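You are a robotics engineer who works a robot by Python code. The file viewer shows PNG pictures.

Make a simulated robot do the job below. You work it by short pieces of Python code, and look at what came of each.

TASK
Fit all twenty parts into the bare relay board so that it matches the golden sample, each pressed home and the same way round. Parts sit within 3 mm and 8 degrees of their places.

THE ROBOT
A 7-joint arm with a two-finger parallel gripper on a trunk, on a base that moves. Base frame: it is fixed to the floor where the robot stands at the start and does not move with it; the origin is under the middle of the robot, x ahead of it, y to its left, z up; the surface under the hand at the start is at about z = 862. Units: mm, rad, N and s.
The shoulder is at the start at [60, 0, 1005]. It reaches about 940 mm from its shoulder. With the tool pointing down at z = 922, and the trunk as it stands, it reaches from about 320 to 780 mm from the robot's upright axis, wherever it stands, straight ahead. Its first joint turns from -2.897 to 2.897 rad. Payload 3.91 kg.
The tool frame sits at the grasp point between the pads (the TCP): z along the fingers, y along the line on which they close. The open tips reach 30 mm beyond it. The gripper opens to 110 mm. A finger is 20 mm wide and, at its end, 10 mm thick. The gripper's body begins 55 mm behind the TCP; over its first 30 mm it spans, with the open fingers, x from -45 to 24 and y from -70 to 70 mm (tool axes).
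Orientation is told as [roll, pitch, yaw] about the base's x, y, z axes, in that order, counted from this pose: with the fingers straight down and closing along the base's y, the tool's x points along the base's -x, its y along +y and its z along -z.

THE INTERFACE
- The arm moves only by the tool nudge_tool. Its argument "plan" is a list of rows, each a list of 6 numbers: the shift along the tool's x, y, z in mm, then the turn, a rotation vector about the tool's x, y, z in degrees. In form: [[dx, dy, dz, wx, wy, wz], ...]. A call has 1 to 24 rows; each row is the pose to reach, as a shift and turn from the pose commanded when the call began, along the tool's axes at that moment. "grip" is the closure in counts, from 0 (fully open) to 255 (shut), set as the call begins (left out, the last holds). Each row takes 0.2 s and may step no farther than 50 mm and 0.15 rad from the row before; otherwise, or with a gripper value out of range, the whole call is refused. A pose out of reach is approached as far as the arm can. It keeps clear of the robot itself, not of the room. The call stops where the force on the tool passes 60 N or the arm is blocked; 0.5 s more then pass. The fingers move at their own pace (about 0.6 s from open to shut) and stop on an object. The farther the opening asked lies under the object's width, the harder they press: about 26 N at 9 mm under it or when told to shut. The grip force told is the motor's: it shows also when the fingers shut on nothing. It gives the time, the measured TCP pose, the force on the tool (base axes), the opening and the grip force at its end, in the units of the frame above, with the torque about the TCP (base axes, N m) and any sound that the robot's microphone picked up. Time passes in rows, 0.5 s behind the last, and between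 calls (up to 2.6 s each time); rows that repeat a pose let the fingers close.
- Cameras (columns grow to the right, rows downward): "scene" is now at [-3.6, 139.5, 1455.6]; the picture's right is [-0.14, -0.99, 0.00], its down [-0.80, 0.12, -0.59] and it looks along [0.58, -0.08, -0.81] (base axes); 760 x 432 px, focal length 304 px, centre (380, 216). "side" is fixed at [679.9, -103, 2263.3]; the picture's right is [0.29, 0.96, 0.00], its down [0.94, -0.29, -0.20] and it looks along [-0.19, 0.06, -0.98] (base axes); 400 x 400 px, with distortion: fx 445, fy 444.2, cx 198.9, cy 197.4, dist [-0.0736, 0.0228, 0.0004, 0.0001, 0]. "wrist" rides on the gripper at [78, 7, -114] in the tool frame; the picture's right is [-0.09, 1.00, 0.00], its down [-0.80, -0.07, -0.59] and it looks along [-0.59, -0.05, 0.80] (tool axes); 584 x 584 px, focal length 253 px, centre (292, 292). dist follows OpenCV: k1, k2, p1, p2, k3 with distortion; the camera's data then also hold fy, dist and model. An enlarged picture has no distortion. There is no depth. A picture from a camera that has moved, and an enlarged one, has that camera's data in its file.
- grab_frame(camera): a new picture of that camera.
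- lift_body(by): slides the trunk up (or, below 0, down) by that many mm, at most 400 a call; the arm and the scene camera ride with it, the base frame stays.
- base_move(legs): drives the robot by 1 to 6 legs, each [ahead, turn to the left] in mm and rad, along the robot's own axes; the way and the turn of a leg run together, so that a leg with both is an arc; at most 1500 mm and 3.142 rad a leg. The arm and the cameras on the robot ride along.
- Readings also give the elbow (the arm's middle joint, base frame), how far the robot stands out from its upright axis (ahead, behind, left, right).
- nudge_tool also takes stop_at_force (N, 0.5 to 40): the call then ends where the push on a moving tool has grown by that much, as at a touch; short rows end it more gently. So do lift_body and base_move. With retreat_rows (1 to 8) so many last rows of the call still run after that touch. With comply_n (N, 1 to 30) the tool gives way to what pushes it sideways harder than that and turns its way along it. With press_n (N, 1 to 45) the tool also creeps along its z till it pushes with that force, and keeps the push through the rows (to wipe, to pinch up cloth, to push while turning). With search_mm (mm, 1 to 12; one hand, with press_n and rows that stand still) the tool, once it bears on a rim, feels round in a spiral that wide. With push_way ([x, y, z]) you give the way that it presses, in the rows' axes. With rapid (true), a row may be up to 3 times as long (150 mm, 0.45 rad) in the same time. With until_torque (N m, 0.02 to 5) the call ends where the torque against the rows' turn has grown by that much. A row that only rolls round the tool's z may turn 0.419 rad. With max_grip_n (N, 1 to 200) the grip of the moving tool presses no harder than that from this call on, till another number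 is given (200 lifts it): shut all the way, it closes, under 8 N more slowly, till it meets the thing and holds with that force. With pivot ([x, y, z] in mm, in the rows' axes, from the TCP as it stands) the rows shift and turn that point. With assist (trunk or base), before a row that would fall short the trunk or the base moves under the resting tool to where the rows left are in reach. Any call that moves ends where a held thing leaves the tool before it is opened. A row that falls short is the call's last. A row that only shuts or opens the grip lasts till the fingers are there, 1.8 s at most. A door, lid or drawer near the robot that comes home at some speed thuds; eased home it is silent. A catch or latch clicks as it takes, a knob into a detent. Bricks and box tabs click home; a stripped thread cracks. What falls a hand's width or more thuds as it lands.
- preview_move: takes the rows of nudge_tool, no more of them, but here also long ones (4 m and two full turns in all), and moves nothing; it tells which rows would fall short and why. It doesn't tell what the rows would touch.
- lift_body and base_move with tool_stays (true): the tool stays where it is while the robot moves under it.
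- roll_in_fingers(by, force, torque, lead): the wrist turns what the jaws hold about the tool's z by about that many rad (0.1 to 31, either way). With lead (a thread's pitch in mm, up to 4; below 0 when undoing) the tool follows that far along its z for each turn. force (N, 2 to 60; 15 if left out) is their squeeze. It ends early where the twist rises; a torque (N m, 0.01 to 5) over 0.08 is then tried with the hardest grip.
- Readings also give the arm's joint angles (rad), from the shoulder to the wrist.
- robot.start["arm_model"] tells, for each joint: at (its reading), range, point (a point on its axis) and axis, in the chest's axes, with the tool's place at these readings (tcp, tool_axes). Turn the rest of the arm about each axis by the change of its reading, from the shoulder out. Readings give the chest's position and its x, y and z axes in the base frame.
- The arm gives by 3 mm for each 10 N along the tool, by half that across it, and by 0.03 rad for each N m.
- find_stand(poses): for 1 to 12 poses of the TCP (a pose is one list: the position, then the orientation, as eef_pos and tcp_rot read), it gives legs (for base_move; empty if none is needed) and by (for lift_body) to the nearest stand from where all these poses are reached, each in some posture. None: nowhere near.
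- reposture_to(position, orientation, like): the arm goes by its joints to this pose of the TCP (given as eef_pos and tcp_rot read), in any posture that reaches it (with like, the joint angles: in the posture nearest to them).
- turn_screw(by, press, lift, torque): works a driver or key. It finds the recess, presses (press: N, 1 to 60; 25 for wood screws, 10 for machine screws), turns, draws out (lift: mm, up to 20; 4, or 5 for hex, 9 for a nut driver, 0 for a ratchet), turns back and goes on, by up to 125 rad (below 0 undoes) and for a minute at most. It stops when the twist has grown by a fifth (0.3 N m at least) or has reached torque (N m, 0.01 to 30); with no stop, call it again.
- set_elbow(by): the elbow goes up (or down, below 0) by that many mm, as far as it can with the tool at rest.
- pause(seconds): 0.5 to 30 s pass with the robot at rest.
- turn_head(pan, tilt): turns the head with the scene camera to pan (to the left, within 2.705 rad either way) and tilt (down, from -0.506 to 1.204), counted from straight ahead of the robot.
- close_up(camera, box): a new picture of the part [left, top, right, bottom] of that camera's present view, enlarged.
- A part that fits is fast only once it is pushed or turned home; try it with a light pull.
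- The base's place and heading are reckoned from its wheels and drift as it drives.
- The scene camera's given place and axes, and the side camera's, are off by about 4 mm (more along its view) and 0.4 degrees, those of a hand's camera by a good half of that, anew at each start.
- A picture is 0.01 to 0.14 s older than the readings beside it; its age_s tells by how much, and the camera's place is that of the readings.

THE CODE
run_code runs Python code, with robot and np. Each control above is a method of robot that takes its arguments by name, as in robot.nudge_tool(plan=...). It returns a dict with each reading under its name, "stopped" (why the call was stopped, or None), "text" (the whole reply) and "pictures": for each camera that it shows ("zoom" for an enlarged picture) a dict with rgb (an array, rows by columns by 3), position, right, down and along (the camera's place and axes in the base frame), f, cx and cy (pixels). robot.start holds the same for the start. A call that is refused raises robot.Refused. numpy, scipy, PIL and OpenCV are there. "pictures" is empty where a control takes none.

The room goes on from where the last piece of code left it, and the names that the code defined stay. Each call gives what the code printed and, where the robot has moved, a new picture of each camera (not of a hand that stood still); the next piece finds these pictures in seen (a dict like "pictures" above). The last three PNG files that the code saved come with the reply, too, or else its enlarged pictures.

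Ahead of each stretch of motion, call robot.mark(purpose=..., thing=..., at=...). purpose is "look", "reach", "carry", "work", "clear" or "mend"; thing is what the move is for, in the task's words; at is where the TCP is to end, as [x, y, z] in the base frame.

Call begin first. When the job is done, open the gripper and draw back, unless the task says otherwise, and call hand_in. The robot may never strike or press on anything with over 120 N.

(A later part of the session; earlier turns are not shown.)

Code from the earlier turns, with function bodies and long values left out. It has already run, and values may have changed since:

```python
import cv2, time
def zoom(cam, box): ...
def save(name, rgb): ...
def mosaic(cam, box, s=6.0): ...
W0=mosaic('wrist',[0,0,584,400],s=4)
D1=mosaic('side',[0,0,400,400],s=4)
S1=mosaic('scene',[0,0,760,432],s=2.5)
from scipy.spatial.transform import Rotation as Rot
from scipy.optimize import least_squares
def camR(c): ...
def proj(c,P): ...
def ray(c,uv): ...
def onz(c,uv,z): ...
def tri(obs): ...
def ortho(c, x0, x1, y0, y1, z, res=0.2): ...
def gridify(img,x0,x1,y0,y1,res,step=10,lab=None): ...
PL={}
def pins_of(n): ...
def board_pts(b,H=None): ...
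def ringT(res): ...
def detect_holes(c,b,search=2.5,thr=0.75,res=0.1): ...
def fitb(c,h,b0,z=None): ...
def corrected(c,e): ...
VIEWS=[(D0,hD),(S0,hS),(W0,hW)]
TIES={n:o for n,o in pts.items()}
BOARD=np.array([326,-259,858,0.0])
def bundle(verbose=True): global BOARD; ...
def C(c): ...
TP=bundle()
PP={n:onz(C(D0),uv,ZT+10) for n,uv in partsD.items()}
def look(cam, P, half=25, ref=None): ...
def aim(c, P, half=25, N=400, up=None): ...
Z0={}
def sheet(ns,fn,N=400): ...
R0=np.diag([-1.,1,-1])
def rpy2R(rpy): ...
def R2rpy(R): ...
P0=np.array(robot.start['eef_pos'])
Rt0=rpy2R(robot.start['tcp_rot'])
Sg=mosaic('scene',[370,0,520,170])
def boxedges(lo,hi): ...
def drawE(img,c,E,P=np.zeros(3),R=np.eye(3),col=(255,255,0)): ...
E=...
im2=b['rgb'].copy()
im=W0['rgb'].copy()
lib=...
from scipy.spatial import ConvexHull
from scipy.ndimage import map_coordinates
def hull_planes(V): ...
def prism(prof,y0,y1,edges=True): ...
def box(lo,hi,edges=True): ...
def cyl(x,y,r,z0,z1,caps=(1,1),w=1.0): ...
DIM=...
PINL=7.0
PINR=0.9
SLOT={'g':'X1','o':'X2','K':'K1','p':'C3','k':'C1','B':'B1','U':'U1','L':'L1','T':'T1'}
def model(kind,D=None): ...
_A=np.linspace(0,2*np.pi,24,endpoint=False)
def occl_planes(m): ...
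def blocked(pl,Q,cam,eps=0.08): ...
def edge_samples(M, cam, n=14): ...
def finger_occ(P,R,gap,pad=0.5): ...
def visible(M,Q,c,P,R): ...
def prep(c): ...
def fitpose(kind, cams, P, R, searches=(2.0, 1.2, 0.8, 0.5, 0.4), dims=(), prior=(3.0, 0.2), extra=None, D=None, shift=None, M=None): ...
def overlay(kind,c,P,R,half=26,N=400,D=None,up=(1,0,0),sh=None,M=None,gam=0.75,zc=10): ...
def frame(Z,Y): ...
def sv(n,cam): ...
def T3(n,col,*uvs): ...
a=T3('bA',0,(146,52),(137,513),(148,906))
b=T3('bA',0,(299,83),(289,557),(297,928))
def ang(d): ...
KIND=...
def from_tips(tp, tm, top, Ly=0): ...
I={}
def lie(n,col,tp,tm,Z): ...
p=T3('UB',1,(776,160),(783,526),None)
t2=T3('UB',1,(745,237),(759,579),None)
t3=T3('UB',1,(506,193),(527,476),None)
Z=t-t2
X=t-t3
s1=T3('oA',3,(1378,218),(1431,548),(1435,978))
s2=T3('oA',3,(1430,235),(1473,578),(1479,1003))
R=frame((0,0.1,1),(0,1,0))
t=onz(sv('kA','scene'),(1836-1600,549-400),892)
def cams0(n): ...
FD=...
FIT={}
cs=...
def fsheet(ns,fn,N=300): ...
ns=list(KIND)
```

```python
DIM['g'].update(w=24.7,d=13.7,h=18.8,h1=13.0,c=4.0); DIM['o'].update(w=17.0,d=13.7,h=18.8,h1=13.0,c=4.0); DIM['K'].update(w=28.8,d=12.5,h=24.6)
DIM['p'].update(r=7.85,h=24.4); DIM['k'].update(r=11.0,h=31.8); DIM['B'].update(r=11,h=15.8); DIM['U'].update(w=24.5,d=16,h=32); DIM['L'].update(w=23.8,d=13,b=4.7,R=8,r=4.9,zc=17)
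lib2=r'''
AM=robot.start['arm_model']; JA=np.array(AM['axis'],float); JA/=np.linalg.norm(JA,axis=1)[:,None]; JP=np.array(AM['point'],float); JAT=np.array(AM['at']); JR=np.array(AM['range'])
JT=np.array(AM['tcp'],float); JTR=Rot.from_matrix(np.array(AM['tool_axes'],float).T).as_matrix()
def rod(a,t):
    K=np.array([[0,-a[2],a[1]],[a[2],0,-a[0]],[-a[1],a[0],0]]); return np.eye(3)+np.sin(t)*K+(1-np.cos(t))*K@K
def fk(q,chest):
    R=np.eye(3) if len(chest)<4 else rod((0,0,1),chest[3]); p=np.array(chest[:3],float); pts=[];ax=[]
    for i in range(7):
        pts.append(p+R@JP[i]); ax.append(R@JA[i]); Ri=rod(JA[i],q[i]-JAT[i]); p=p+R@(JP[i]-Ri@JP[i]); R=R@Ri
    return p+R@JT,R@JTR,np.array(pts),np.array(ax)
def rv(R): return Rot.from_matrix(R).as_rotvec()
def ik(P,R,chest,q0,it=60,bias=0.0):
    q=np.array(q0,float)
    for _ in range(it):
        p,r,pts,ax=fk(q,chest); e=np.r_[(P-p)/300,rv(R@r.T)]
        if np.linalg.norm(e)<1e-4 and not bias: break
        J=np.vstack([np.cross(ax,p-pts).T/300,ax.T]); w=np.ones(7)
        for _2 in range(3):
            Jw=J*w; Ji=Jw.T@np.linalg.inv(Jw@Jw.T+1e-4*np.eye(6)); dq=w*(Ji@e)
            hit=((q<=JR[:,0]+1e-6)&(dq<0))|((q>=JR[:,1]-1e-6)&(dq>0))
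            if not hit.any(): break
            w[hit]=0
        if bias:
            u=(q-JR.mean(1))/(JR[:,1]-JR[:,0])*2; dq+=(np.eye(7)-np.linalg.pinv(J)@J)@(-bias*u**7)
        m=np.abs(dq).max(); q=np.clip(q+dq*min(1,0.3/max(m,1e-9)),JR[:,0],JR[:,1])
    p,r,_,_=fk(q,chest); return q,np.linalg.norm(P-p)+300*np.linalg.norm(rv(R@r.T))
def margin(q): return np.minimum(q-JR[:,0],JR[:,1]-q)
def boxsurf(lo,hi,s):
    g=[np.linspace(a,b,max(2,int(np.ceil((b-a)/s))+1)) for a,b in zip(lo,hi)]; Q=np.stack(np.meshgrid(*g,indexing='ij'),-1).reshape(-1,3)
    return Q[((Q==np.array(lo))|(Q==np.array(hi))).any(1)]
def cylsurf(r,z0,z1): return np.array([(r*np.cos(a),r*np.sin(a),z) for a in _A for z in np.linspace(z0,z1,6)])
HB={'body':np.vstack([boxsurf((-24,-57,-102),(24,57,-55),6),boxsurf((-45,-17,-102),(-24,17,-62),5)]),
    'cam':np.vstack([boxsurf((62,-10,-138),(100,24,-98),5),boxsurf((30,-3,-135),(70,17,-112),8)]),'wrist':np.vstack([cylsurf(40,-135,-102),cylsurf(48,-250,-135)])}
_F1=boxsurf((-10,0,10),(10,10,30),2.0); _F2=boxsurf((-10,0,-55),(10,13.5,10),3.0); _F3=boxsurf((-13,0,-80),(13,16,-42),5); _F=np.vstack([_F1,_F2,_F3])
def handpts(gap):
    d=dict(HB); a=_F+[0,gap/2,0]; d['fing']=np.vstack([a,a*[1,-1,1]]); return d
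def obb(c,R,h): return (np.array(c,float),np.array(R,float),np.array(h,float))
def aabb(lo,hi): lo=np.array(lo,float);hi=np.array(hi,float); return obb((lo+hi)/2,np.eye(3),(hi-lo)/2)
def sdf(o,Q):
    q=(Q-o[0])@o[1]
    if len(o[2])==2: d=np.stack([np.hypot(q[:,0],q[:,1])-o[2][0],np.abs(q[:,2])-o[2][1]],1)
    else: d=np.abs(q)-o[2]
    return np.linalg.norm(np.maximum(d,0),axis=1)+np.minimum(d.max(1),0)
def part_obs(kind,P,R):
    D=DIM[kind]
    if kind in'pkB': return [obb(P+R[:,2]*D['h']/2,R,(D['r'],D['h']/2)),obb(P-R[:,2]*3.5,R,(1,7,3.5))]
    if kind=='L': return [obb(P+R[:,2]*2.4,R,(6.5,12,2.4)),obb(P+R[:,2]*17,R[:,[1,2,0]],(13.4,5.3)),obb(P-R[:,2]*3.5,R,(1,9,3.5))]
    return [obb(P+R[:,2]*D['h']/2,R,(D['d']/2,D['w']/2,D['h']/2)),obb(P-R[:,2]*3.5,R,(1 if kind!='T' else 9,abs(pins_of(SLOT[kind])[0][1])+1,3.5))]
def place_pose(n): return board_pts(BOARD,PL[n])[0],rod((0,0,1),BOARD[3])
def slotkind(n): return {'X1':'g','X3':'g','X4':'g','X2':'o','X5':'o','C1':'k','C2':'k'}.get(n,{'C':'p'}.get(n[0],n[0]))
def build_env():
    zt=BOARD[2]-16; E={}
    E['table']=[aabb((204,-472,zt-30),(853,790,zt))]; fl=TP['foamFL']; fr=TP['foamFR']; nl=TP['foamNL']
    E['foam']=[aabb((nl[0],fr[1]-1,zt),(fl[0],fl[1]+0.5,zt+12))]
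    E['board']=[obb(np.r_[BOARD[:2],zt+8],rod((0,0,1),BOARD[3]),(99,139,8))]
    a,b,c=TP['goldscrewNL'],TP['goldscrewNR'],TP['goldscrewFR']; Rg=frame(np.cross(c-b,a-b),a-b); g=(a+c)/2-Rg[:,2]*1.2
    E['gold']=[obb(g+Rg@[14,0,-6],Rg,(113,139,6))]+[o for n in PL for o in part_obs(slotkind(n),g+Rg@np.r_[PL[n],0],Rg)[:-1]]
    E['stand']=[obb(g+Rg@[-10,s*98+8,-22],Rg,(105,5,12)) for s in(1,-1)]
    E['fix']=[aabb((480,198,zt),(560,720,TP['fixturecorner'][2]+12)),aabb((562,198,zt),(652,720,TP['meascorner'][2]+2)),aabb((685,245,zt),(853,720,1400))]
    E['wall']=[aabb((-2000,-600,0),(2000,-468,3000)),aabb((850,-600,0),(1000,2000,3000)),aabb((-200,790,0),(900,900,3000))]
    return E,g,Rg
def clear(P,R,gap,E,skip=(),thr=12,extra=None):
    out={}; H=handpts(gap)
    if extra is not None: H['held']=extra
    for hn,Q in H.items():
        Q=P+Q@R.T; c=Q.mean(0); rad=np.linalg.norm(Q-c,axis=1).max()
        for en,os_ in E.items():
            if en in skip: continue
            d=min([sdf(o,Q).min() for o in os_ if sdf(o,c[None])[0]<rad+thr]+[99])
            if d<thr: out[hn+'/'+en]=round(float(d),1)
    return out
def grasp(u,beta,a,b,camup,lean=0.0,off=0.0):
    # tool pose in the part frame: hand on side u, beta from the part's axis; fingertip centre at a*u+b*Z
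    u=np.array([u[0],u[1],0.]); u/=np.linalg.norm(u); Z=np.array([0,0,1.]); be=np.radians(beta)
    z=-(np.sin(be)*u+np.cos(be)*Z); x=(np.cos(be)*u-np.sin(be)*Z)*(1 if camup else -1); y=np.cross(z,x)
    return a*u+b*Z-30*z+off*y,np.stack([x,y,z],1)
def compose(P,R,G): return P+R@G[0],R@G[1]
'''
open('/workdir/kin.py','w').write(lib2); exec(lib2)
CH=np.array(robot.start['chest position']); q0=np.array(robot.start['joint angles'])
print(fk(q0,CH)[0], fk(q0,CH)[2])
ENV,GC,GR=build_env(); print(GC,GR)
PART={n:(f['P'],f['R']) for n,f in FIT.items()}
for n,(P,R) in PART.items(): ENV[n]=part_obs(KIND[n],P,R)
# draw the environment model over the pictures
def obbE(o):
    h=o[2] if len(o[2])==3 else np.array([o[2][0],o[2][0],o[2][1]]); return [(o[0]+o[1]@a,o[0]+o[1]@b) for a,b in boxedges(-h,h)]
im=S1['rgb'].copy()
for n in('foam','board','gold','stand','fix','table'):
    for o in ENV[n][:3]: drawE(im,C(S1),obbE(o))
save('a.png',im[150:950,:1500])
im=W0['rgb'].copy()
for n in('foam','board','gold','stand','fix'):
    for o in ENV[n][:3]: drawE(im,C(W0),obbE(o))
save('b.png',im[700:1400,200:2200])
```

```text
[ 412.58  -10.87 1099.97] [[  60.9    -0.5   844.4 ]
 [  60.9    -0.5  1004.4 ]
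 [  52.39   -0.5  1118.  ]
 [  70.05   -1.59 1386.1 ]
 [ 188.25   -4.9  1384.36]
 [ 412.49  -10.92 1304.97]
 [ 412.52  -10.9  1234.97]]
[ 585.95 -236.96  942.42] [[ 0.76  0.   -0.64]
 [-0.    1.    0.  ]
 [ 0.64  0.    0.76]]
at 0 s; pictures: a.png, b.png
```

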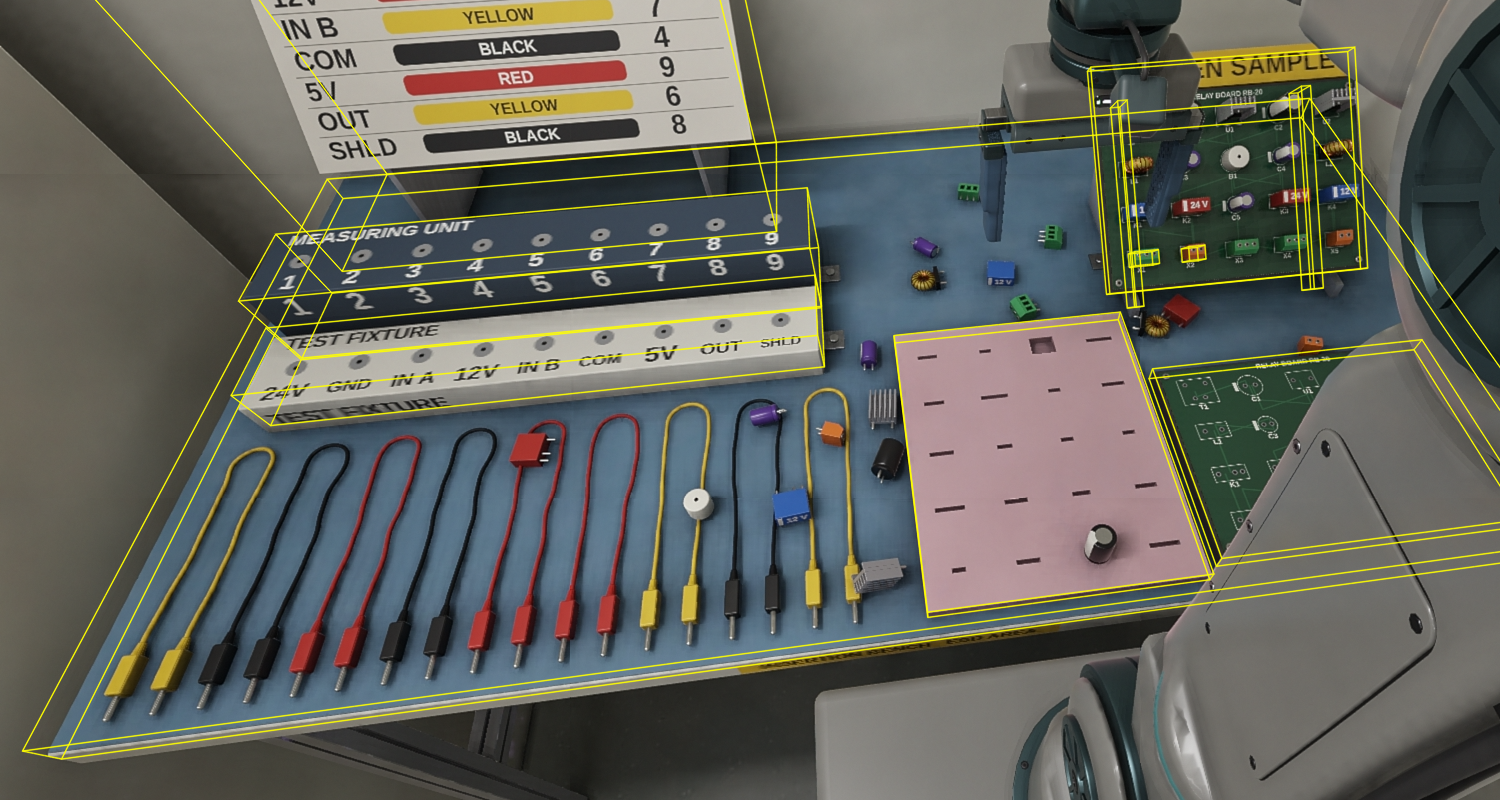

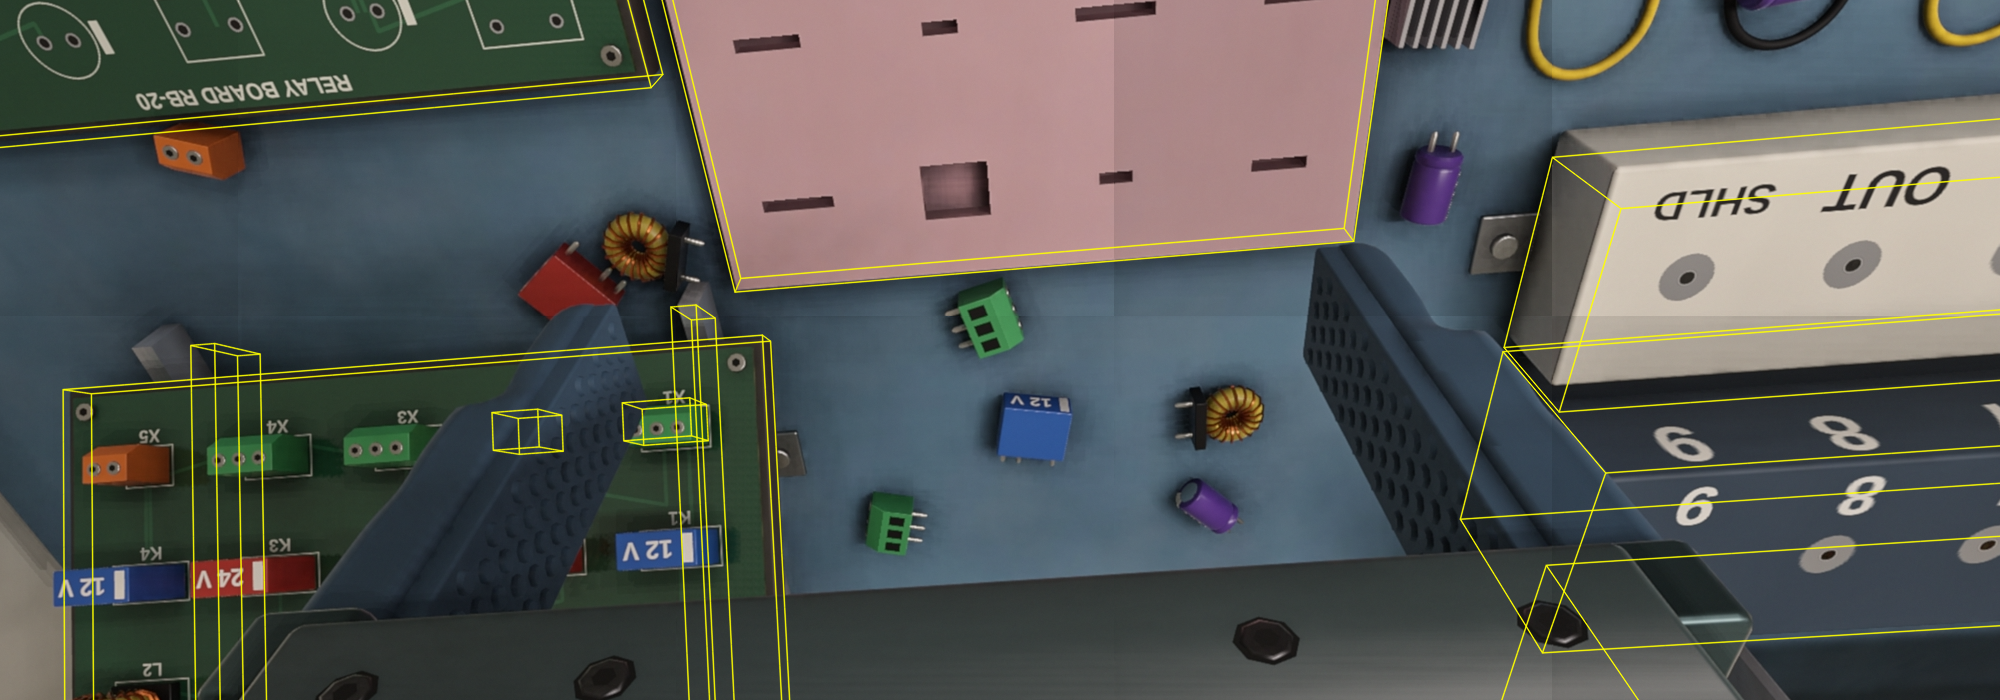

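```python
src=open('/workdir/kin.py').read()
src=src.replace("E['stand']=[obb(g+Rg@[-10,s*98+8,-22],Rg,(105,5,12)) for s in(1,-1)]","E['stand']=[obb(g+Rg@[-17,s*110,-27],Rg,(100,5,16)) for s in(1,-1)]")
src=src.replace("aabb((480,198,zt),(560,720,TP['fixturecorner'][2]+12))","aabb((472,198,zt),(560,720,zt+43))")
open('/workdir/kin.py','w').write(src); exec(src)
ENV.update(build_env()[0])
HALF={'g':(6.85,12.35),'o':(6.85,8.5),'K':(6.25,14.4),'U':(8,12.25),'L':(5.5,13.2),'T':(13.5,16)}
def upside(kind,R):
    u=R.T@[0,0,1.]; u[2]=0; u/=np.linalg.norm(u)
    if kind not in'pkB': i=np.argmax(np.abs(u)); v=np.zeros(3); v[i]=np.sign(u[i]); u=v
    return u
def tw(kind,u):
    if kind in'pkB': return DIM[kind]['r'],2*DIM[kind]['r']
    h=HALF[kind]; return (h[0],2*h[1]) if abs(u[0])>0.5 else (h[1],2*h[0])
BB={'g':9.5,'o':9.5,'K':12,'p':11,'k':15,'U':16,'L':13}
def stdgrasp(n,beta,camup,clr=1.8,b=None,u=None):
    kind=KIND[n]; u=upside(kind,PART[n][1]) if u is None else np.array(u,float); t,w=tw(kind,u)
    a=max(-t+clr,-7)+10*np.cos(np.radians(beta))
    return grasp(u,beta,a,BB[kind] if b is None else b,camup),u,w
for n in ['g1','g2','g3','bA','bB','rA','rB','LA','LB','pA','pB','pC','kB','UA','UB','oB']:
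    for beta,camup in((40,1),(45,1),(50,1),(45,0),(50,0)):
        G,u,w=stdgrasp(n,beta,camup); P,R=compose(*PART[n],G)
        print(n,beta,camup,'u',u,'rpy',np.degrees(R2rpy(R)).round(),clear(P,R,w+6,ENV,skip=(n,),thr=8))
```

```text
g1 40 1 u [-1.  0.  0.] rpy [ -0.  51. 105.] {'fing/table': 1.5, 'fing/foam': -4.9}
g1 45 1 u [-1.  0.  0.] rpy [ -0.  46. 105.] {'fing/table': 1.5, 'fing/foam': -4.9}
g1 50 1 u [-1.  0.  0.] rpy [ -0.  41. 105.] {'fing/table': 1.5, 'fing/foam': -4.6}
g1 45 0 u [-1.  0.  0.] rpy [  0. -46. -75.] {'fing/table': 1.5, 'fing/foam': -4.9}
g1 50 0 u [-1.  0.  0.] rpy [  0. -41. -75.] {'fing/table': 1.5, 'fing/foam': -4.6}
g2 40 1 u [-1.  0.  0.] rpy [  -0.   49. -105.] {'body/gold': -5.7, 'body/stand': -4.9, 'cam/gold': -11.1, 'wrist/gold': -7.4, 'fing/table': 1.6, 'fing/gold': -5.9, 'fing/stand': -5.0}
g2 45 1 u [-1.  0.  0.] rpy [  -0.   44. -105.] {'body/gold': -6.0, 'body/stand': -4.9, 'cam/gold': -11.4, 'wrist/gold': -5.9, 'fing/table': 1.6, 'fing/gold': -5.9, 'fing/stand': -5.0}
g2 50 1 u [-1.  0.  0.] rpy [  -0.   39. -105.] {'body/gold': -6.0, 'body/stand': -4.7, 'cam/gold': -10.4, 'wrist/gold': -9.4, 'wrist/stand': 3.6, 'fing/table': 1.6, 'fing/gold': -6.0, 'fing/stand': -5.0}
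g2 45 0 u [-1.  0.  0.] rpy [  0. -44.  75.] {'body/gold': -6.0, 'body/stand': -4.9, 'cam/gold': -5.9, 'wrist/gold': -5.9, 'fing/table': 1.6, 'fing/gold': -5.9, 'fing/stand': -5.0}
g2 50 0 u [-1.  0.  0.] rpy [  0. -39.  75.] {'body/gold': -6.0, 'body/stand': -4.7, 'cam/gold': -6.0, 'wrist/gold': -9.4, 'wrist/stand': 3.6, 'fing/table': 1.6, 'fing/gold': -6.0, 'fing/stand': -5.0}
g3 40 1 u [1. 0. 0.] rpy [  2.  50. -14.] {'body/wall': 2.5, 'wrist/wall': -72.7, 'fing/table': 1.3}
g3 45 1 u [1. 0. 0.] rpy [  2.  45. -14.] {'body/wall': 7.2, 'wrist/wall': -74.9, 'fing/table': 1.3}
g3 50 1 u [1. 0. 0.] rpy [  1.  40. -14.] {'wrist/wall': -74.9, 'fing/table': 1.3}
g3 45 0 u [1. 0. 0.] rpy [ -2. -45. 166.] {'cam/wall': -53.2, 'wrist/wall': -74.9, 'fing/table': 1.3}
g3 50 0 u [1. 0. 0.] rpy [ -1. -40. 166.] {'cam/wall': -48.4, 'wrist/wall': -74.9, 'fing/table': 1.3}
bA 40 1 u [1. 0. 0.] rpy [  2.  51. 170.] {'fing/table': 1.0}
bA 45 1 u [1. 0. 0.] rpy [  1.  46. 169.] {'fing/table': 1.0}
bA 50 1 u [1. 0. 0.] rpy [  1.  41. 169.] {'fing/table': 1.0}
bA 45 0 u [1. 0. 0.] rpy [ -1. -46. -11.] {'fing/table': 1.0}
bA 50 0 u [1. 0. 0.] rpy [ -1. -41. -11.] {'fing/table': 1.0}
bB 40 1 u [1. 0. 0.] rpy [  -0.   47. -173.] {'fing/table': 6.1}
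bB 45 1 u [1. 0. 0.] rpy [  -0.   42. -173.] {'fing/table': 6.1}
bB 50 1 u [1. 0. 0.] rpy [  -0.   37. -173.] {'fing/table': 6.2}
bB 45 0 u [1. 0. 0.] rpy [  0. -42.   7.] {'fing/table': 6.1}
bB 50 0 u [1. 0. 0.] rpy [  0. -37.   7.] {'fing/table': 6.2}
rA 40 1 u [1. 0. 0.] rpy [ -1.  48. -53.] {'body/gold': -6.8, 'wrist/gold': -5.8, 'fing/table': 1.9, 'fing/gold': -6.7}
rA 45 1 u [1. 0. 0.] rpy [ -1.  43. -53.] {'body/gold': -5.9, 'wrist/gold': -6.0, 'fing/table': 1.9, 'fing/gold': -6.0}
rA 50 1 u [1. 0. 0.] rpy [ -0.  38. -53.] {'body/gold': -6.2, 'wrist/gold': -4.3, 'fing/table': 1.9, 'fing/gold': -6.5}
rA 45 0 u [1. 0. 0.] rpy [  1. -43. 127.] {'body/gold': -5.9, 'cam/gold': -6.0, 'cam/stand': 2.1, 'wrist/gold': -6.0, 'fing/table': 1.9, 'fing/gold': -6.0}
rA 50 0 u [1. 0. 0.] rpy [  0. -38. 127.] {'body/gold': -6.2, 'cam/gold': -6.2, 'cam/stand': 6.5, 'wrist/gold': -4.3, 'fing/table': 1.9, 'fing/gold': -6.5}
rB 40 1 u [1. 0. 0.] rpy [-2. 51. 82.] {'body/fix': 2.4, 'fing/table': 1.2}
rB 45 1 u [1. 0. 0.] rpy [-2. 46. 82.] {'fing/table': 1.2}
rB 50 1 u [1. 0. 0.] rpy [-1. 41. 82.] {'fing/table': 1.2}
rB 45 0 u [1. 0. 0.] rpy [  2. -46. -98.] {'fing/table': 1.2}
rB 50 0 u [1. 0. 0.] rpy [  1. -41. -98.] {'fing/table': 1.2}
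LA 40 1 u [1. 0. 0.] rpy [-2. 53. 90.] {'body/fix': -17.6, 'wrist/fix': -18.7, 'fing/table': 1.8}
LA 45 1 u [1. 0. 0.] rpy [-2. 48. 91.] {'body/fix': -13.2, 'wrist/fix': -10.6, 'fing/table': 1.8}
LA 50 1 u [1. 0. 0.] rpy [-2. 43. 91.] {'body/fix': -7.8, 'wrist/fix': -3.5, 'fing/table': 1.8}
LA 45 0 u [1. 0. 0.] rpy [  2. -48. -89.] {'body/fix': -0.4, 'cam/fix': -35.1, 'wrist/fix': -10.6, 'fing/table': 1.8}
LA 50 0 u [1. 0. 0.] rpy [  2. -43. -89.] {'cam/fix': -35.0, 'wrist/fix': -3.5, 'fing/table': 1.8}
LB 40 1 u [-1.  0.  0.] rpy [  -1.   53. -110.] {'body/gold': 3.0, 'fing/table': 2.1, 'fing/gold': 2.6, 'fing/rA': -3.0}
LB 45 1 u [-1.  0.  0.] rpy [  -1.   48. -110.] {'body/gold': 3.1, 'fing/table': 2.1, 'fing/gold': 2.0, 'fing/rA': -3.1}
LB 50 1 u [-1.  0.  0.] rpy [  -0.   43. -110.] {'body/gold': 3.5, 'fing/table': 2.1, 'fing/gold': 1.5, 'fing/rA': -2.8}
LB 45 0 u [-1.  0.  0.] rpy [  1. -48.  70.] {'body/gold': 3.1, 'cam/board': 6.0, 'cam/oA': -0.2, 'fing/table': 2.1, 'fing/gold': 2.0, 'fing/rA': -3.1}
LB 50 0 u [-1.  0.  0.] rpy [  0. -43.  70.] {'body/gold': 3.5, 'fing/table': 2.1, 'fing/gold': 1.5, 'fing/rA': -2.8}
pA 40 1 u [-0.97 -0.24  0.  ] rpy [   0.   51. -134.] {'fing/table': 2.2, 'fing/LA': 4.6}
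pA 45 1 u [-0.97 -0.24  0.  ] rpy [   0.   46. -134.] {'fing/table': 2.1, 'fing/LA': 5.6}
pA 50 1 u [-0.97 -0.24  0.  ] rpy [   0.   41. -134.] {'fing/table': 2.1, 'fing/LA': 6.7}
pA 45 0 u [-0.97 -0.24  0.  ] rpy [ -0. -46.  46.] {'fing/table': 2.1, 'fing/LA': 5.6}
pA 50 0 u [-0.97 -0.24  0.  ] rpy [ -0. -41.  46.] {'fing/table': 2.1, 'fing/LA': 6.7}
pB 40 1 u [-1.    0.02  0.  ] rpy [-0. 48. -7.] {'body/fix': -2.0, 'fing/table': 1.7, 'fing/foam': 3.0}
pB 45 1 u [-1.    0.02  0.  ] rpy [-0. 43. -7.] {'body/fix': -1.7, 'fing/table': 1.7, 'fing/foam': 4.2}
pB 50 1 u [-1.    0.02  0.  ] rpy [ 0. 38. -7.] {'body/fix': -1.9, 'fing/table': 1.7, 'fing/foam': 4.3}
pB 45 0 u [-1.    0.02  0.  ] rpy [  0. -43. 173.] {'body/fix': -1.7, 'fing/table': 1.7, 'fing/foam': 4.2}
pB 50 0 u [-1.    0.02  0.  ] rpy [  0. -38. 173.] {'body/fix': -1.9, 'fing/table': 1.7, 'fing/foam': 4.3}
pC 40 1 u [ 0.57 -0.82  0.  ] rpy [-0. 55. 95.] {'body/fix': -0.1, 'fing/table': 2.7}
pC 45 1 u [ 0.57 -0.82  0.  ] rpy [-0. 50. 95.] {'body/fix': 3.8, 'fing/table': 2.7}
pC 50 1 u [ 0.57 -0.82  0.  ] rpy [-0. 45. 95.] {'fing/table': 2.6}
pC 45 0 u [ 0.57 -0.82  0.  ] rpy [  0. -50. -85.] {'body/fix': 3.8, 'fing/table': 2.7}
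pC 50 0 u [ 0.57 -0.82  0.  ] rpy [  0. -45. -85.] {'fing/table': 2.6}
kB 40 1 u [ 0.21 -0.98  0.  ] rpy [  0.  50. -24.] {'fing/table': 4.1, 'fing/foam': -5.4}
kB 45 1 u [ 0.21 -0.98  0.  ] rpy [ -0.  45. -24.] {'fing/table': 4.1, 'fing/foam': -5.6}
kB 50 1 u [ 0.21 -0.98  0.  ] rpy [  0.  40. -24.] {'fing/table': 4.1, 'fing/foam': -5.7}
kB 45 0 u [ 0.21 -0.98  0.  ] rpy [  0. -45. 156.] {'fing/table': 4.1, 'fing/foam': -5.6}
kB 50 0 u [ 0.21 -0.98  0.  ] rpy [  0. -40. 156.] {'fing/table': 4.1, 'fing/foam': -5.7}
UA 40 1 u [1. 0. 0.] rpy [-2. 47. -7.] {'body/fix': 7.6, 'fing/table': 1.7, 'fing/foam': -5.6}
UA 45 1 u [1. 0. 0.] rpy [-1. 42. -7.] {'fing/table': 1.7, 'fing/foam': -5.6}
UA 50 1 u [1. 0. 0.] rpy [-1. 37. -7.] {'fing/table': 1.8, 'fing/foam': -5.9}
UA 45 0 u [1. 0. 0.] rpy [  1. -42. 173.] {'fing/table': 1.7, 'fing/foam': -5.6}
UA 50 0 u [1. 0. 0.] rpy [  1. -37. 173.] {'fing/table': 1.8, 'fing/foam': -5.9}
UB 40 1 u [0. 1. 0.] rpy [-5. 25. 99.] {}
UB 45 1 u [0. 1. 0.] rpy [-5. 20. 99.] {}
UB 50 1 u [0. 1. 0.] rpy [-5. 15. 99.] {}
UB 45 0 u [0. 1. 0.] rpy [  5. -20. -81.] {}
UB 50 0 u [0. 1. 0.] rpy [  5. -15. -81.] {}
oB 40 1 u [ 0. -1.  0.] rpy [   1.   50. -111.] {'fing/table': 1.7, 'fing/UA': 3.5}
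oB 45 1 u [ 0. -1.  0.] rpy [   1.   45. -111.] {'fing/table': 1.7, 'fing/UA': 4.9}
oB 50 1 u [ 0. -1.  0.] rpy [   1.   40. -111.] {'fing/table': 1.7, 'fing/UA': 6.5}
oB 45 0 u [ 0. -1.  0.] rpy [ -1. -45.  69.] {'fing/table': 1.7, 'fing/UA': 4.9}
oB 50 0 u [ 0. -1.  0.] rpy [ -1. -40.  69.] {'fing/table': 1.7, 'fing/UA': 6.5}
at 0 s; pictures: none, as the robot has not moved
```

```python
P,R=PART['g3']; cs=cams0('g3'); f=fitpose('g',cs,P,R@np.diag([-1,-1,1]),shift=[.3,.3]); FIT['g3']=f; PART['g3']=(f['P'],f['R']); ENV['g3']=part_obs('g',*PART['g3']); print(f['P'],f['R'],f['med'])
FULL={k:v for k,v in build_env()[0].items()}
for s in PL: FULL[s]=part_obs(slotkind(s),*place_pose(s))[:-1]
KEY={}
def ins(n,slot,beta,camup,u=None,b=None):
    G,u,w=stdgrasp(n,beta,camup,u=u,b=b); P,R=compose(*place_pose(slot),G); KEY[n+'>'+slot]=(P,R)
    print(n,slot,beta,camup,'rpy',np.degrees(R2rpy(R)).round(),clear(P,R,w+6,FULL,skip=(slot,),thr=10)); return G
def pick(n,G): KEY[n]=compose(*PART[n],G)
for s in('X1','X3','X4'): ins('g1',s,40,1)
pick('bA',ins('bA','K1',45,0)); pick('bB',ins('bB','K4',45,0)); pick('rB',ins('rB','K2',45,0)); ins('rB','K3',45,0)
pick('pA',ins('pA','C4',40,1)); pick('pB',ins('pB','C5',40,1)); pick('pC',ins('pC','C3',45,1)); pick('kB',ins('kB','C1',40,1)); pick('oB',ins('oB','X2',40,1))
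pick('UB',ins('UB','U1',25,1)); ins('UA','U2',45,0); ins('LB','L1',40,1); ins('LB','L2',40,1)
V=lambda P,yaw:(np.array(P,float),rpy2R([0,0,np.radians(yaw)]))
KEY['kA']=V([244,-20,900],0); KEY['C2']=V([390,-310,905],0); KEY['bz']=V([333,309,888],0); KEY['oA']=V([430,-284,893],-108); KEY['X5']=V([255,-362,900],90); KEY['g3']=V([717,16,879],-15); KEY['g2']=V([626,-66,879],75)
rng=np.random.default_rng(0)
def best_ik(P,R,ch):
    best=(-9,None); az=np.arctan2(P[1]-ch[1],P[0]-ch[0])
    for s in ([0,0,0,2,0,1.2,0],[0,0.3,0.6,1.8,0,1,1.5],[0,0.3,-0.6,1.8,0,1,-1.5]):
        s=np.array(s,float); s[0]=-az; q,e=ik(P,R,ch,s,it=30,bias=0.15); q,e=ik(P,R,ch,q,it=10)
        m=margin(q).min() if e<1 else -e/100
        if m>best[0]: best=(m,q)
    return best
ks=list(KEY); stands=[(0,0),(0,-100),(0,-200),(-80,0),(-80,-100),(-150,0),(-150,-100),(-150,100)]
print(' '*8,*['%10s'%str(s) for s in stands])
for k_ in ks: print('%-8s'%k_,*['%10.2f'%best_ik(*KEY[k_],CH+[dx,0,dz])[0] for dx,dz in stands])
```

```text
[708.65  18.69 853.91] [[ 0.02  0.28  0.96]
 [-0.02  0.96 -0.28]
 [-1.   -0.01  0.03]] [0.13, 0.1]
g1 X1 40 1 rpy [  0. -40.  -0.] {'fing/board': 3.1}
g1 X3 40 1 rpy [  0. -40.  -0.] {'fing/board': 3.1}
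g1 X4 40 1 rpy [  0. -40.  -0.] {'fing/board': 3.1}
bA K1 45 0 rpy [-0. 45. -0.] {'fing/board': 4.9, 'fing/L1': 9.7}
bB K4 45 0 rpy [-0. 45. -0.] {'fing/board': 4.9, 'fing/L2': 9.7}
rB K2 45 0 rpy [-0. 45. -0.] {'fing/board': 4.9}
rB K3 45 0 rpy [-0. 45. -0.] {'fing/board': 4.9}
pA C4 40 1 rpy [ -0. -40.  14.] {'fing/board': 4.6, 'fing/K3': 6.4}
pB C5 40 1 rpy [  0. -40.  -1.] {'fing/board': 4.6}
pC C3 45 1 rpy [  0. -45. 125.] {'fing/board': 3.9, 'fing/B1': 8.9, 'fing/C1': 1.7}
kB C1 40 1 rpy [ -0. -40. 102.] {'fing/board': 8.6, 'fing/U1': 7.2}
oB X2 40 1 rpy [  0. -40.  90.] {'fing/board': 3.1}
UB U1 25 1 rpy [ -0. -25. -90.] {}
UA U2 45 0 rpy [-0. 45. -0.] {'fing/board': 8.9}
LB L1 40 1 rpy [  0. -40.  -0.] {'fing/board': 6.6, 'fing/K1': 9.4}
LB L2 40 1 rpy [  0. -40.  -0.] {'fing/board': 6.6, 'fing/K4': 9.4}
             (0, 0)  (0, -100)  (0, -200)   (-80, 0) (-80, -100)  (-150, 0) (-150, -100) (-150, 100)
g1>X1         -1.32      -0.75       0.04      -0.92      -0.41      -0.37       0.02      -0.37
g1>X3         -0.18       0.06       0.24       0.02       0.12       0.13       0.22       0.13
g1>X4          0.10       0.19       0.36       0.16       0.25       0.26       0.34       0.26
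bA>K1          0.49       0.47       0.20       0.57       0.36       0.42       0.23       0.58
bA             0.22       0.28       0.41       0.48       0.53       0.73       0.77       0.75
bB>K4          0.68       0.49       0.28       0.50       0.33       0.31       0.14       0.44
bB            -0.49      -0.13       0.15       0.01       0.09       0.16       0.23       0.18
rB>K2          0.57       0.49       0.23       0.57       0.36       0.41       0.22       0.56
rB            -0.39      -0.85      -1.71      -0.98      -1.19      -1.16      -1.47      -1.12
rB>K3          0.70       0.50       0.27       0.54       0.35       0.36       0.18       0.50
pA>C4          0.29       0.37       0.53       0.40       0.48       0.54       0.62       0.54
pA             0.51       0.55       0.66       0.80       0.84       1.09       1.13       1.00
pB>C5         -0.09       0.08       0.26       0.08       0.17       0.21       0.30       0.21
pB             0.37       0.20      -0.19       0.12      -0.50      -1.05      -1.65      -0.62
pC>C3          0.35       0.28       0.10       0.42       0.26       0.34       0.15       0.46
pC             0.66       0.49       0.30       0.61       0.46       0.52       0.38       0.62
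kB>C1          0.44       0.43       0.23       0.60       0.46       0.55       0.36       0.63
kB             0.59       0.52       0.28       0.58       0.40       0.42       0.25       0.54
oB>X2          0.27       0.23       0.28       0.55       0.62       0.71       0.65       0.71
oB            -0.19       0.01       0.16       0.19       0.24       0.42       0.46       0.45
UB>U1          0.29       0.40       0.59       0.53       0.63       0.76       0.86       0.73
UB             0.18       0.27       0.42       0.31       0.39       0.46       0.53       0.46
UA>U2          0.48       0.30       0.09       0.24       0.06      -0.50      -0.75      -0.20
LB>L1         -0.85      -0.34       0.12      -0.19       0.06       0.13       0.22       0.12
LB>L2          0.33       0.41       0.57       0.44       0.52       0.57       0.65       0.57
kA            -0.84      -0.11       0.22       0.00       0.15       0.20       0.33       0.16
C2             0.58       0.70       0.72       0.81       0.92       1.04       0.82       1.00
bz             0.44       0.55       0.73       0.63       0.73       0.83       0.94       0.80
oA             0.62       0.73       0.74       0.87       0.92       1.03       0.81       1.09
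X5             0.44       0.39       0.36       0.59       0.58       0.75       0.72       0.71
g3             0.89       0.68       0.39      -0.08      -0.26      -0.78      -0.95      -0.77
g2             1.01       0.89       0.64       0.91       0.70       0.52      -0.08       0.58
at 0 s; pictures: none, as the robot has not moved
```

```python
lib3=r'''
def counts(gap): return int(np.clip(round(255*(1-gap/110)),0,255))
def meas(r=None):
    r=r or ST['r']; return np.array(r['eef_pos'],float),rpy2R(r['tcp_rot'])
def wp(P,R,near=None):
    # waypoint: fingertip position + rpy (deg), yaw unwrapped to be near 'near'
    e=np.degrees(R2rpy(R))
    if near is not None: e[2]+=360*np.round((near-e[2])/360)
    return np.r_[P+30*R[:,2],e]
def unwp(w):
    R=rpy2R(np.radians(w[3:6])); return w[:3]-30*R[:,2],R
def cur(): return wp(*ST['cmd'],near=ST['yaw'])
def off(w,d=(0,0,0),back=0,z=None,e=None):
    w=np.array(w,float); w[:3]+=np.array(d,float)-back*unwp(w)[1][:,2]
    if z is not None: w[2]=z
    if e is not None: w[3:]=e
    return w
def plan(W,vmax=46,wmax=0.14,blend=0.45,ease=(1,1),amax=None):
    W=[cur()]+[np.array(w,float) for w in W]; D=[W[0]]
    t=np.linspace(0,1,25)[1:,None]
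    ln=lambda a,b:max(np.linalg.norm((a-b)[:3]),np.linalg.norm((a-b)[3:])*3,1e-6)
    for i in range(1,len(W)):
        if i<len(W)-1:
            l0,l1=ln(W[i-1],W[i]),ln(W[i],W[i+1]); r=min(blend*l0,blend*l1*2,60); r2=min(blend*l1,blend*l0*2,60)
            a=W[i]+(W[i-1]-W[i])*r/l0; b=W[i]+(W[i+1]-W[i])*r2/l1
            D+=list(D[-1]+t*(a-D[-1])); D+=list((1-t)**2*a+2*t*(1-t)*W[i]+t*t*b)
        else: D+=list(D[-1]+t*(W[i]-D[-1]))
    D=np.array(D); PR=[unwp(w) for w in D]
    c=np.array([max(np.linalg.norm(a[0]-b[0])/vmax,np.linalg.norm(rv(a[1].T@b[1]))/wmax,1e-9) for a,b in zip(PR[:-1],PR[1:])]); s=np.r_[0,np.cumsum(c)]; L=s[-1]
    for n in range(1,200):
        k=np.arange(n); v=np.ones(n)
        if ease[0]: v=np.minimum(v,0.3+0.35*k)
        if ease[1]: v=np.minimum(v,0.2+0.3*(n-1-k))
        if v.sum()>=L: break
    ss=np.cumsum(v)/v.sum()*L
    return np.stack([np.interp(ss,s,D[:,j]) for j in range(6)],1)
def rows_of(ws,base=None):
    P,R=base or ST['cmd']; out=[]
    for w in ws:
        p,r=unwp(w); out.append([float(x) for x in np.r_[R.T@(p-P),np.degrees(rv(R.T@r))]])
    return out
def heldpts():
    if not ST.get('held'): return None
    n,Ph,Rh=ST['held']; M=model(KIND[n]); Q=edge_samples(M,np.array([500.,300,200]),n=5)[0]; return Ph+Q@Rh.T
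def check(ws,gap,skip=(),thr=6,start=None,gap0=None):
    out={}; prev=cur() if start is None else start
    for i,w in enumerate(ws):
        for ww in((prev+w)/2,w):
            for k,d in clear(*unwp(ww),gap,ENV,skip=skip,thr=thr,extra=heldpts()).items():
                if k not in out or d<out[k][0]: out[k]=(d,i)
        prev=w
    return out
def preview(ws):
    ws=list(ws)
    if len(ws)>24: ws=[ws[i] for i in np.linspace(0,len(ws)-1,24).round().astype(int)]
    return robot.preview_move(plan=rows_of(ws))['text']
def simarm(ws,q=None,ch=None):
    q=np.array(ST['r']['joint angles']) if q is None else q; ch=np.array(ST['r']['chest position']) if ch is None else ch; worst=(9,0,0); ymin=1e9
    for i,w in enumerate(ws):
        q,e=ik(*unwp(w),ch,q,it=4,bias=0.05); q,e=ik(*unwp(w),ch,q,it=10); m=margin(q); mm=m.min() if e<1 else -e/100
        if mm<worst[0]: worst=(round(float(mm),2),i,int(m.argmin())+1)
    return worst,q
def note(r):
    ST['r']=r; P,R=meas(r); LOG.append({k:v for k,v in r.items() if k!='pictures'})
    extra=[l for l in r['text'].split('\n') if not any(l.startswith(k) for k in('clock','eef_pos','tcp_rot','force:','wrist_torque','finger_gap','grasp_force','joint angles','elbow','trunk travel','robot x','stands out','chest','head pan'))]
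    w=wp(P,R,ST['yaw']); print('t',r['clock'],'tip',w[:3],'rpy',w[3:],'F',r['force'],'gap',r['finger_gap'],'gf',r['grasp_force'],'| err',(P-ST['cmd'][0]),np.degrees(rv(R@ST['cmd'][1].T)),'|',r['stopped'],extra)
def run(ws,gap=None,grip=None,**kw):
    ws=list(ws); nch=int(np.ceil(len(ws)/24)); size=int(np.ceil(len(ws)/nch))
    if gap is not None: grip=counts(gap)
    for i in range(0,len(ws),size):
        ch=ws[i:i+size]; a=dict(kw)
        if grip is not None: a['grip']=grip
        r=robot.nudge_tool(plan=rows_of(ch),**a); ST['cmd']=unwp(ch[-1]); ST['yaw']=ch[-1][5]; note(r)
        P,R=meas(r)
        if r['stopped'] or np.linalg.norm(P-ST['cmd'][0])>6 or 'press_n' in kw or 'comply_n' in kw:
            ST['cmd']=(P,R)
            if r['stopped'] or i+size<len(ws): break
    return r
def mark(p,thing,w): robot.mark(purpose=p,thing=thing,at=[float(x) for x in unwp(w)[0]])
'''
open('/workdir/mot.py','w').write(lib3); exec(lib3)
LOG=[]; ST={'r':robot.start,'cmd':(P0.copy(),rpy2R([0,0,0])),'yaw':0.0,'held':None}
G=grasp((1,0),0,0.5,11.0,1); wg=wp(*compose(*PART['oA'],G),near=0); print(wg)
G=grasp((1,0),0,0.5,11.0,0); wg2=wp(*compose(*PART['oA'],G),near=0); print(wg2)
print(clear(*unwp(wg),27,ENV,thr=30))
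pre=off(wg,(0,0,35)); ws=plan([off(pre,(0,0,40)),pre]); print(len(ws),check(ws,110),simarm(ws))
print(preview(ws))
```

```text
[ 428.79 -283.36  864.94   -0.17   -2.77  -18.36]
[ 428.79 -283.36  864.94    0.17    2.77  161.64]
{'fing/table': 17.1, 'fing/board': 1.2, 'fing/oA': 5.0}
10 {} ((0.53, 3, 4), array([ 0.4 ,  0.38, -0.32,  1.95,  0.19,  0.78, -0.5 ]))
every row is in reach
at 0 s; pictures: scene, wrist, side
```

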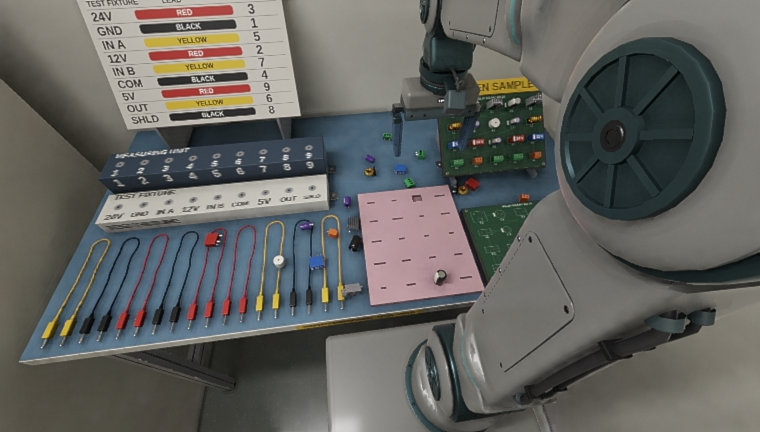

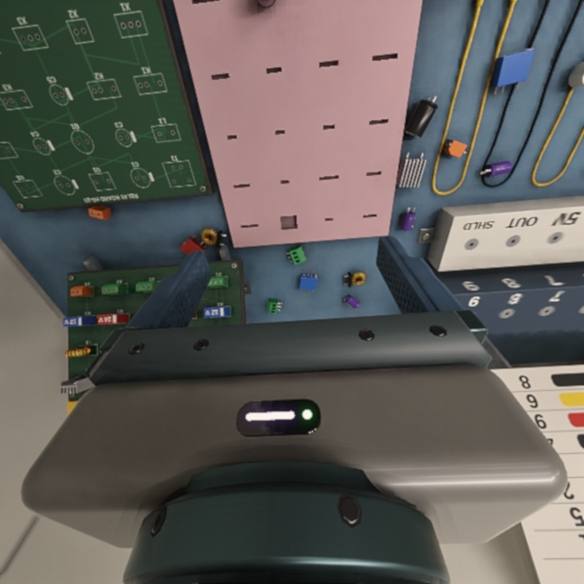

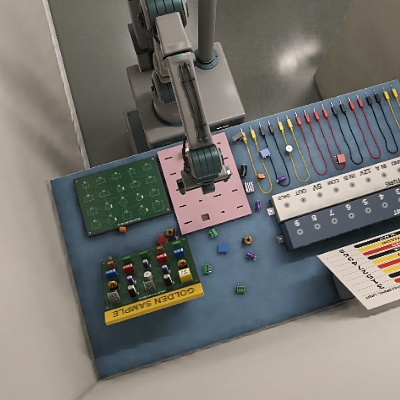

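```python
pre=off(wg,back=28); ws=plan([off(pre,(0,0,45)),pre])
mark('reach','orange terminal block',wg)
r=run(ws,gap=28); print(r['joint angles'],r['chest position'],r['robot x, y, heading'])
def snap(cam):
    c=dict(robot.grab_frame(camera=cam)['pictures'][cam]); c['name']=cam; return c
def wmos(box=(0,0,584,340),s=3.0):
    m=mosaic('wrist',list(box),s); m['name']='wrist'; m['tool']=meas(); m['gap']=ST['r']['finger_gap']; return m
W1=wmos(); save('a.png',W1['rgb'])
h=detect_holes(C(W1),BOARD); print(len(h)); 
e=np.array([onz(C(W1),h[i],BOARD[2]) for i in h])-board_pts(BOARD)[list(h)]; print(e.mean(0),e.std(0))
```

```text
t 2.5 tip [ 427.   -282.15  894.03] rpy [ -0.23  -2.69 -18.22] F [0.3, -0.6, -0.6] gap 28.8 gf 0.0 | err [-0.49  0.71  1.12] [-0.03  0.09  0.14] | None ["joints allow a turn about the tool's z of: [4.363, -3.665]"]
[0.415, 0.391, -0.298, 1.967, 0.183, 0.763, -0.503] [1.0, -0.5, 1004.3] [0.0, -1.5, 0.0]
26
[1.6  1.89 0.  ] [0.15 0.33 0.  ]
at 2 s; pictures: scene, wrist, side, a.png
```

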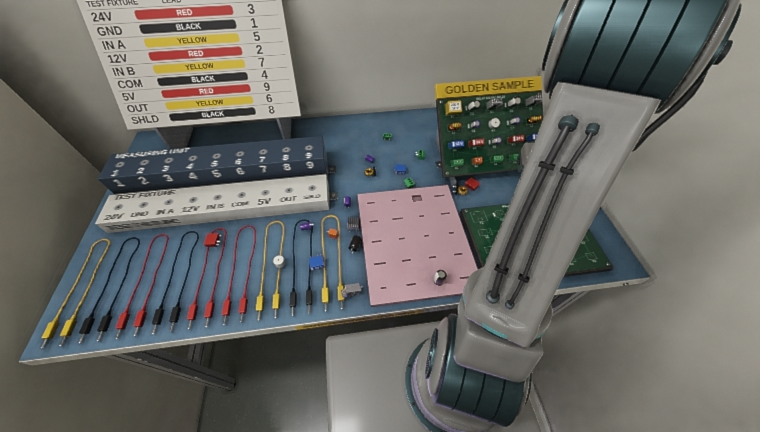

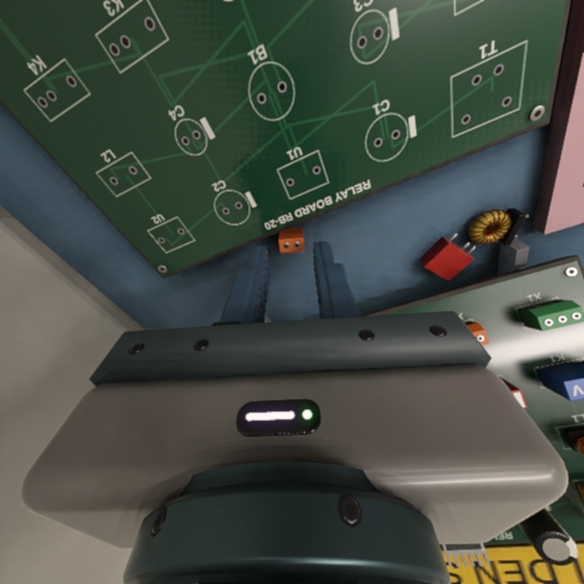

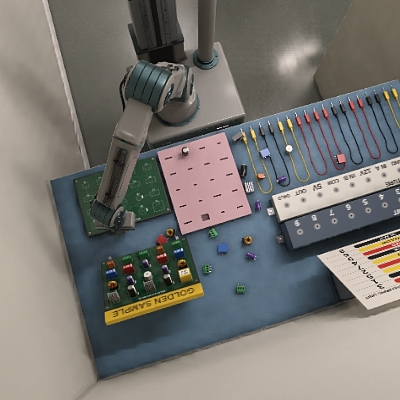

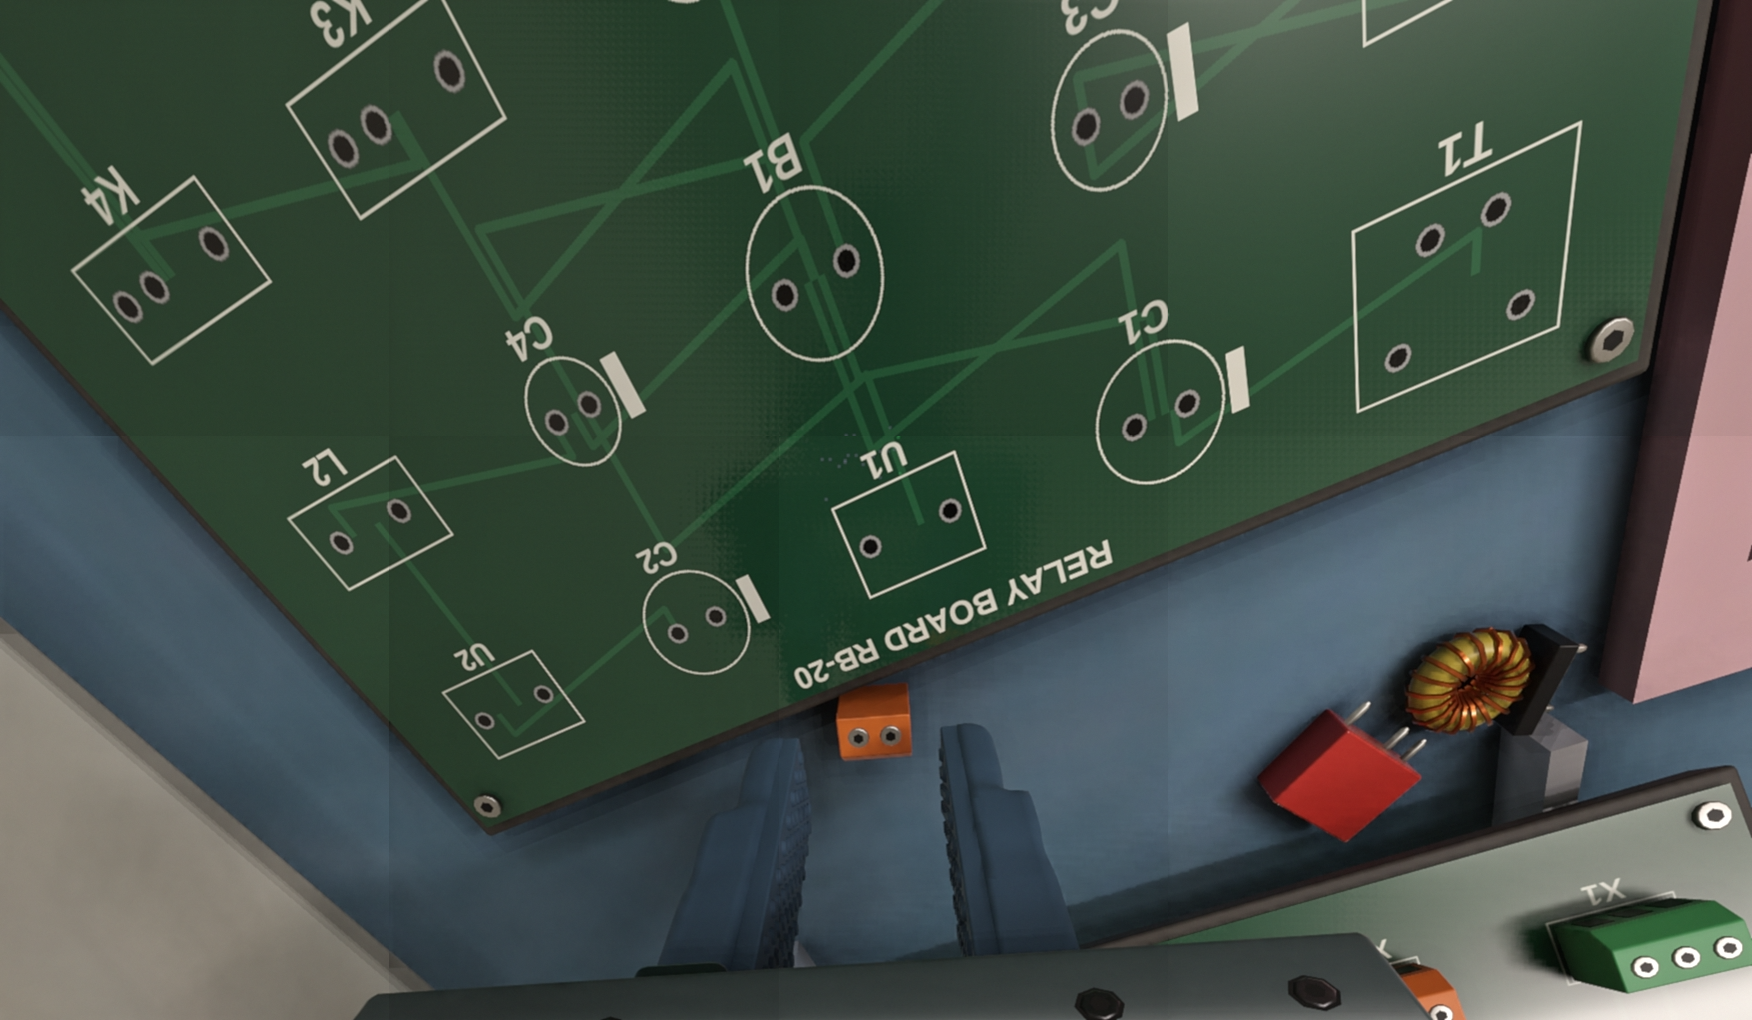

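```python
W0['tool']=(P0,Rt0); W0['gap']=110
for W in(W0,W1):
    P,R=W['tool']; print(R.T@(W['position']-P), np.degrees(rv(R.T@camR(W))))
h=detect_holes(C(W1),BOARD+[1.6,1.9,0,0]); VIEWS.append((W1,h))
del TIES['fixturecorner'],TIES['goldfootL']
TPold=dict(TP); TP.update(bundle())
S2=mosaic('scene',[300,70,560,230]); S2['name']='scene'; save('a.png',np.clip(255*(S2['rgb']/255.)**0.7,0,255))
```

```text
[  78.      5.99 -113.71] [-27.59 -30.19  91.52]
[  77.77    8.06 -111.41] [-27.67 -30.03  91.57]
side 49 mean [-0.01 -0.  ] rms 0.053450467650434916
scene 15 mean [-0.  0.] rms 0.04109657771247595
wrist 40 mean [ 0.01 -0.01] rms 0.05178016059373795
wrist 26 mean [0.   0.02] rms 0.11172617466983124
scene [ 3.91 -4.33 13.57] [ 0.16 -0.46 -0.59] sd [1.18 1.76 1.92] [0.09 0.09 0.08]
side [1.02 4.08 0.27] [ 0.11 -0.15  0.03] sd [2.13 2.49 2.33] [0.1  0.08 0.09]
wrist [0.28 2.85 3.38] [ 0.11  0.04 -0.12] sd [1.12 1.49 1.85] [0.04 0.06 0.07]
board [ 329.39 -259.48  861.07] 0.07777885812075627 sd [0.32 1.16 2.31]
at 2 s; pictures: a.png
```

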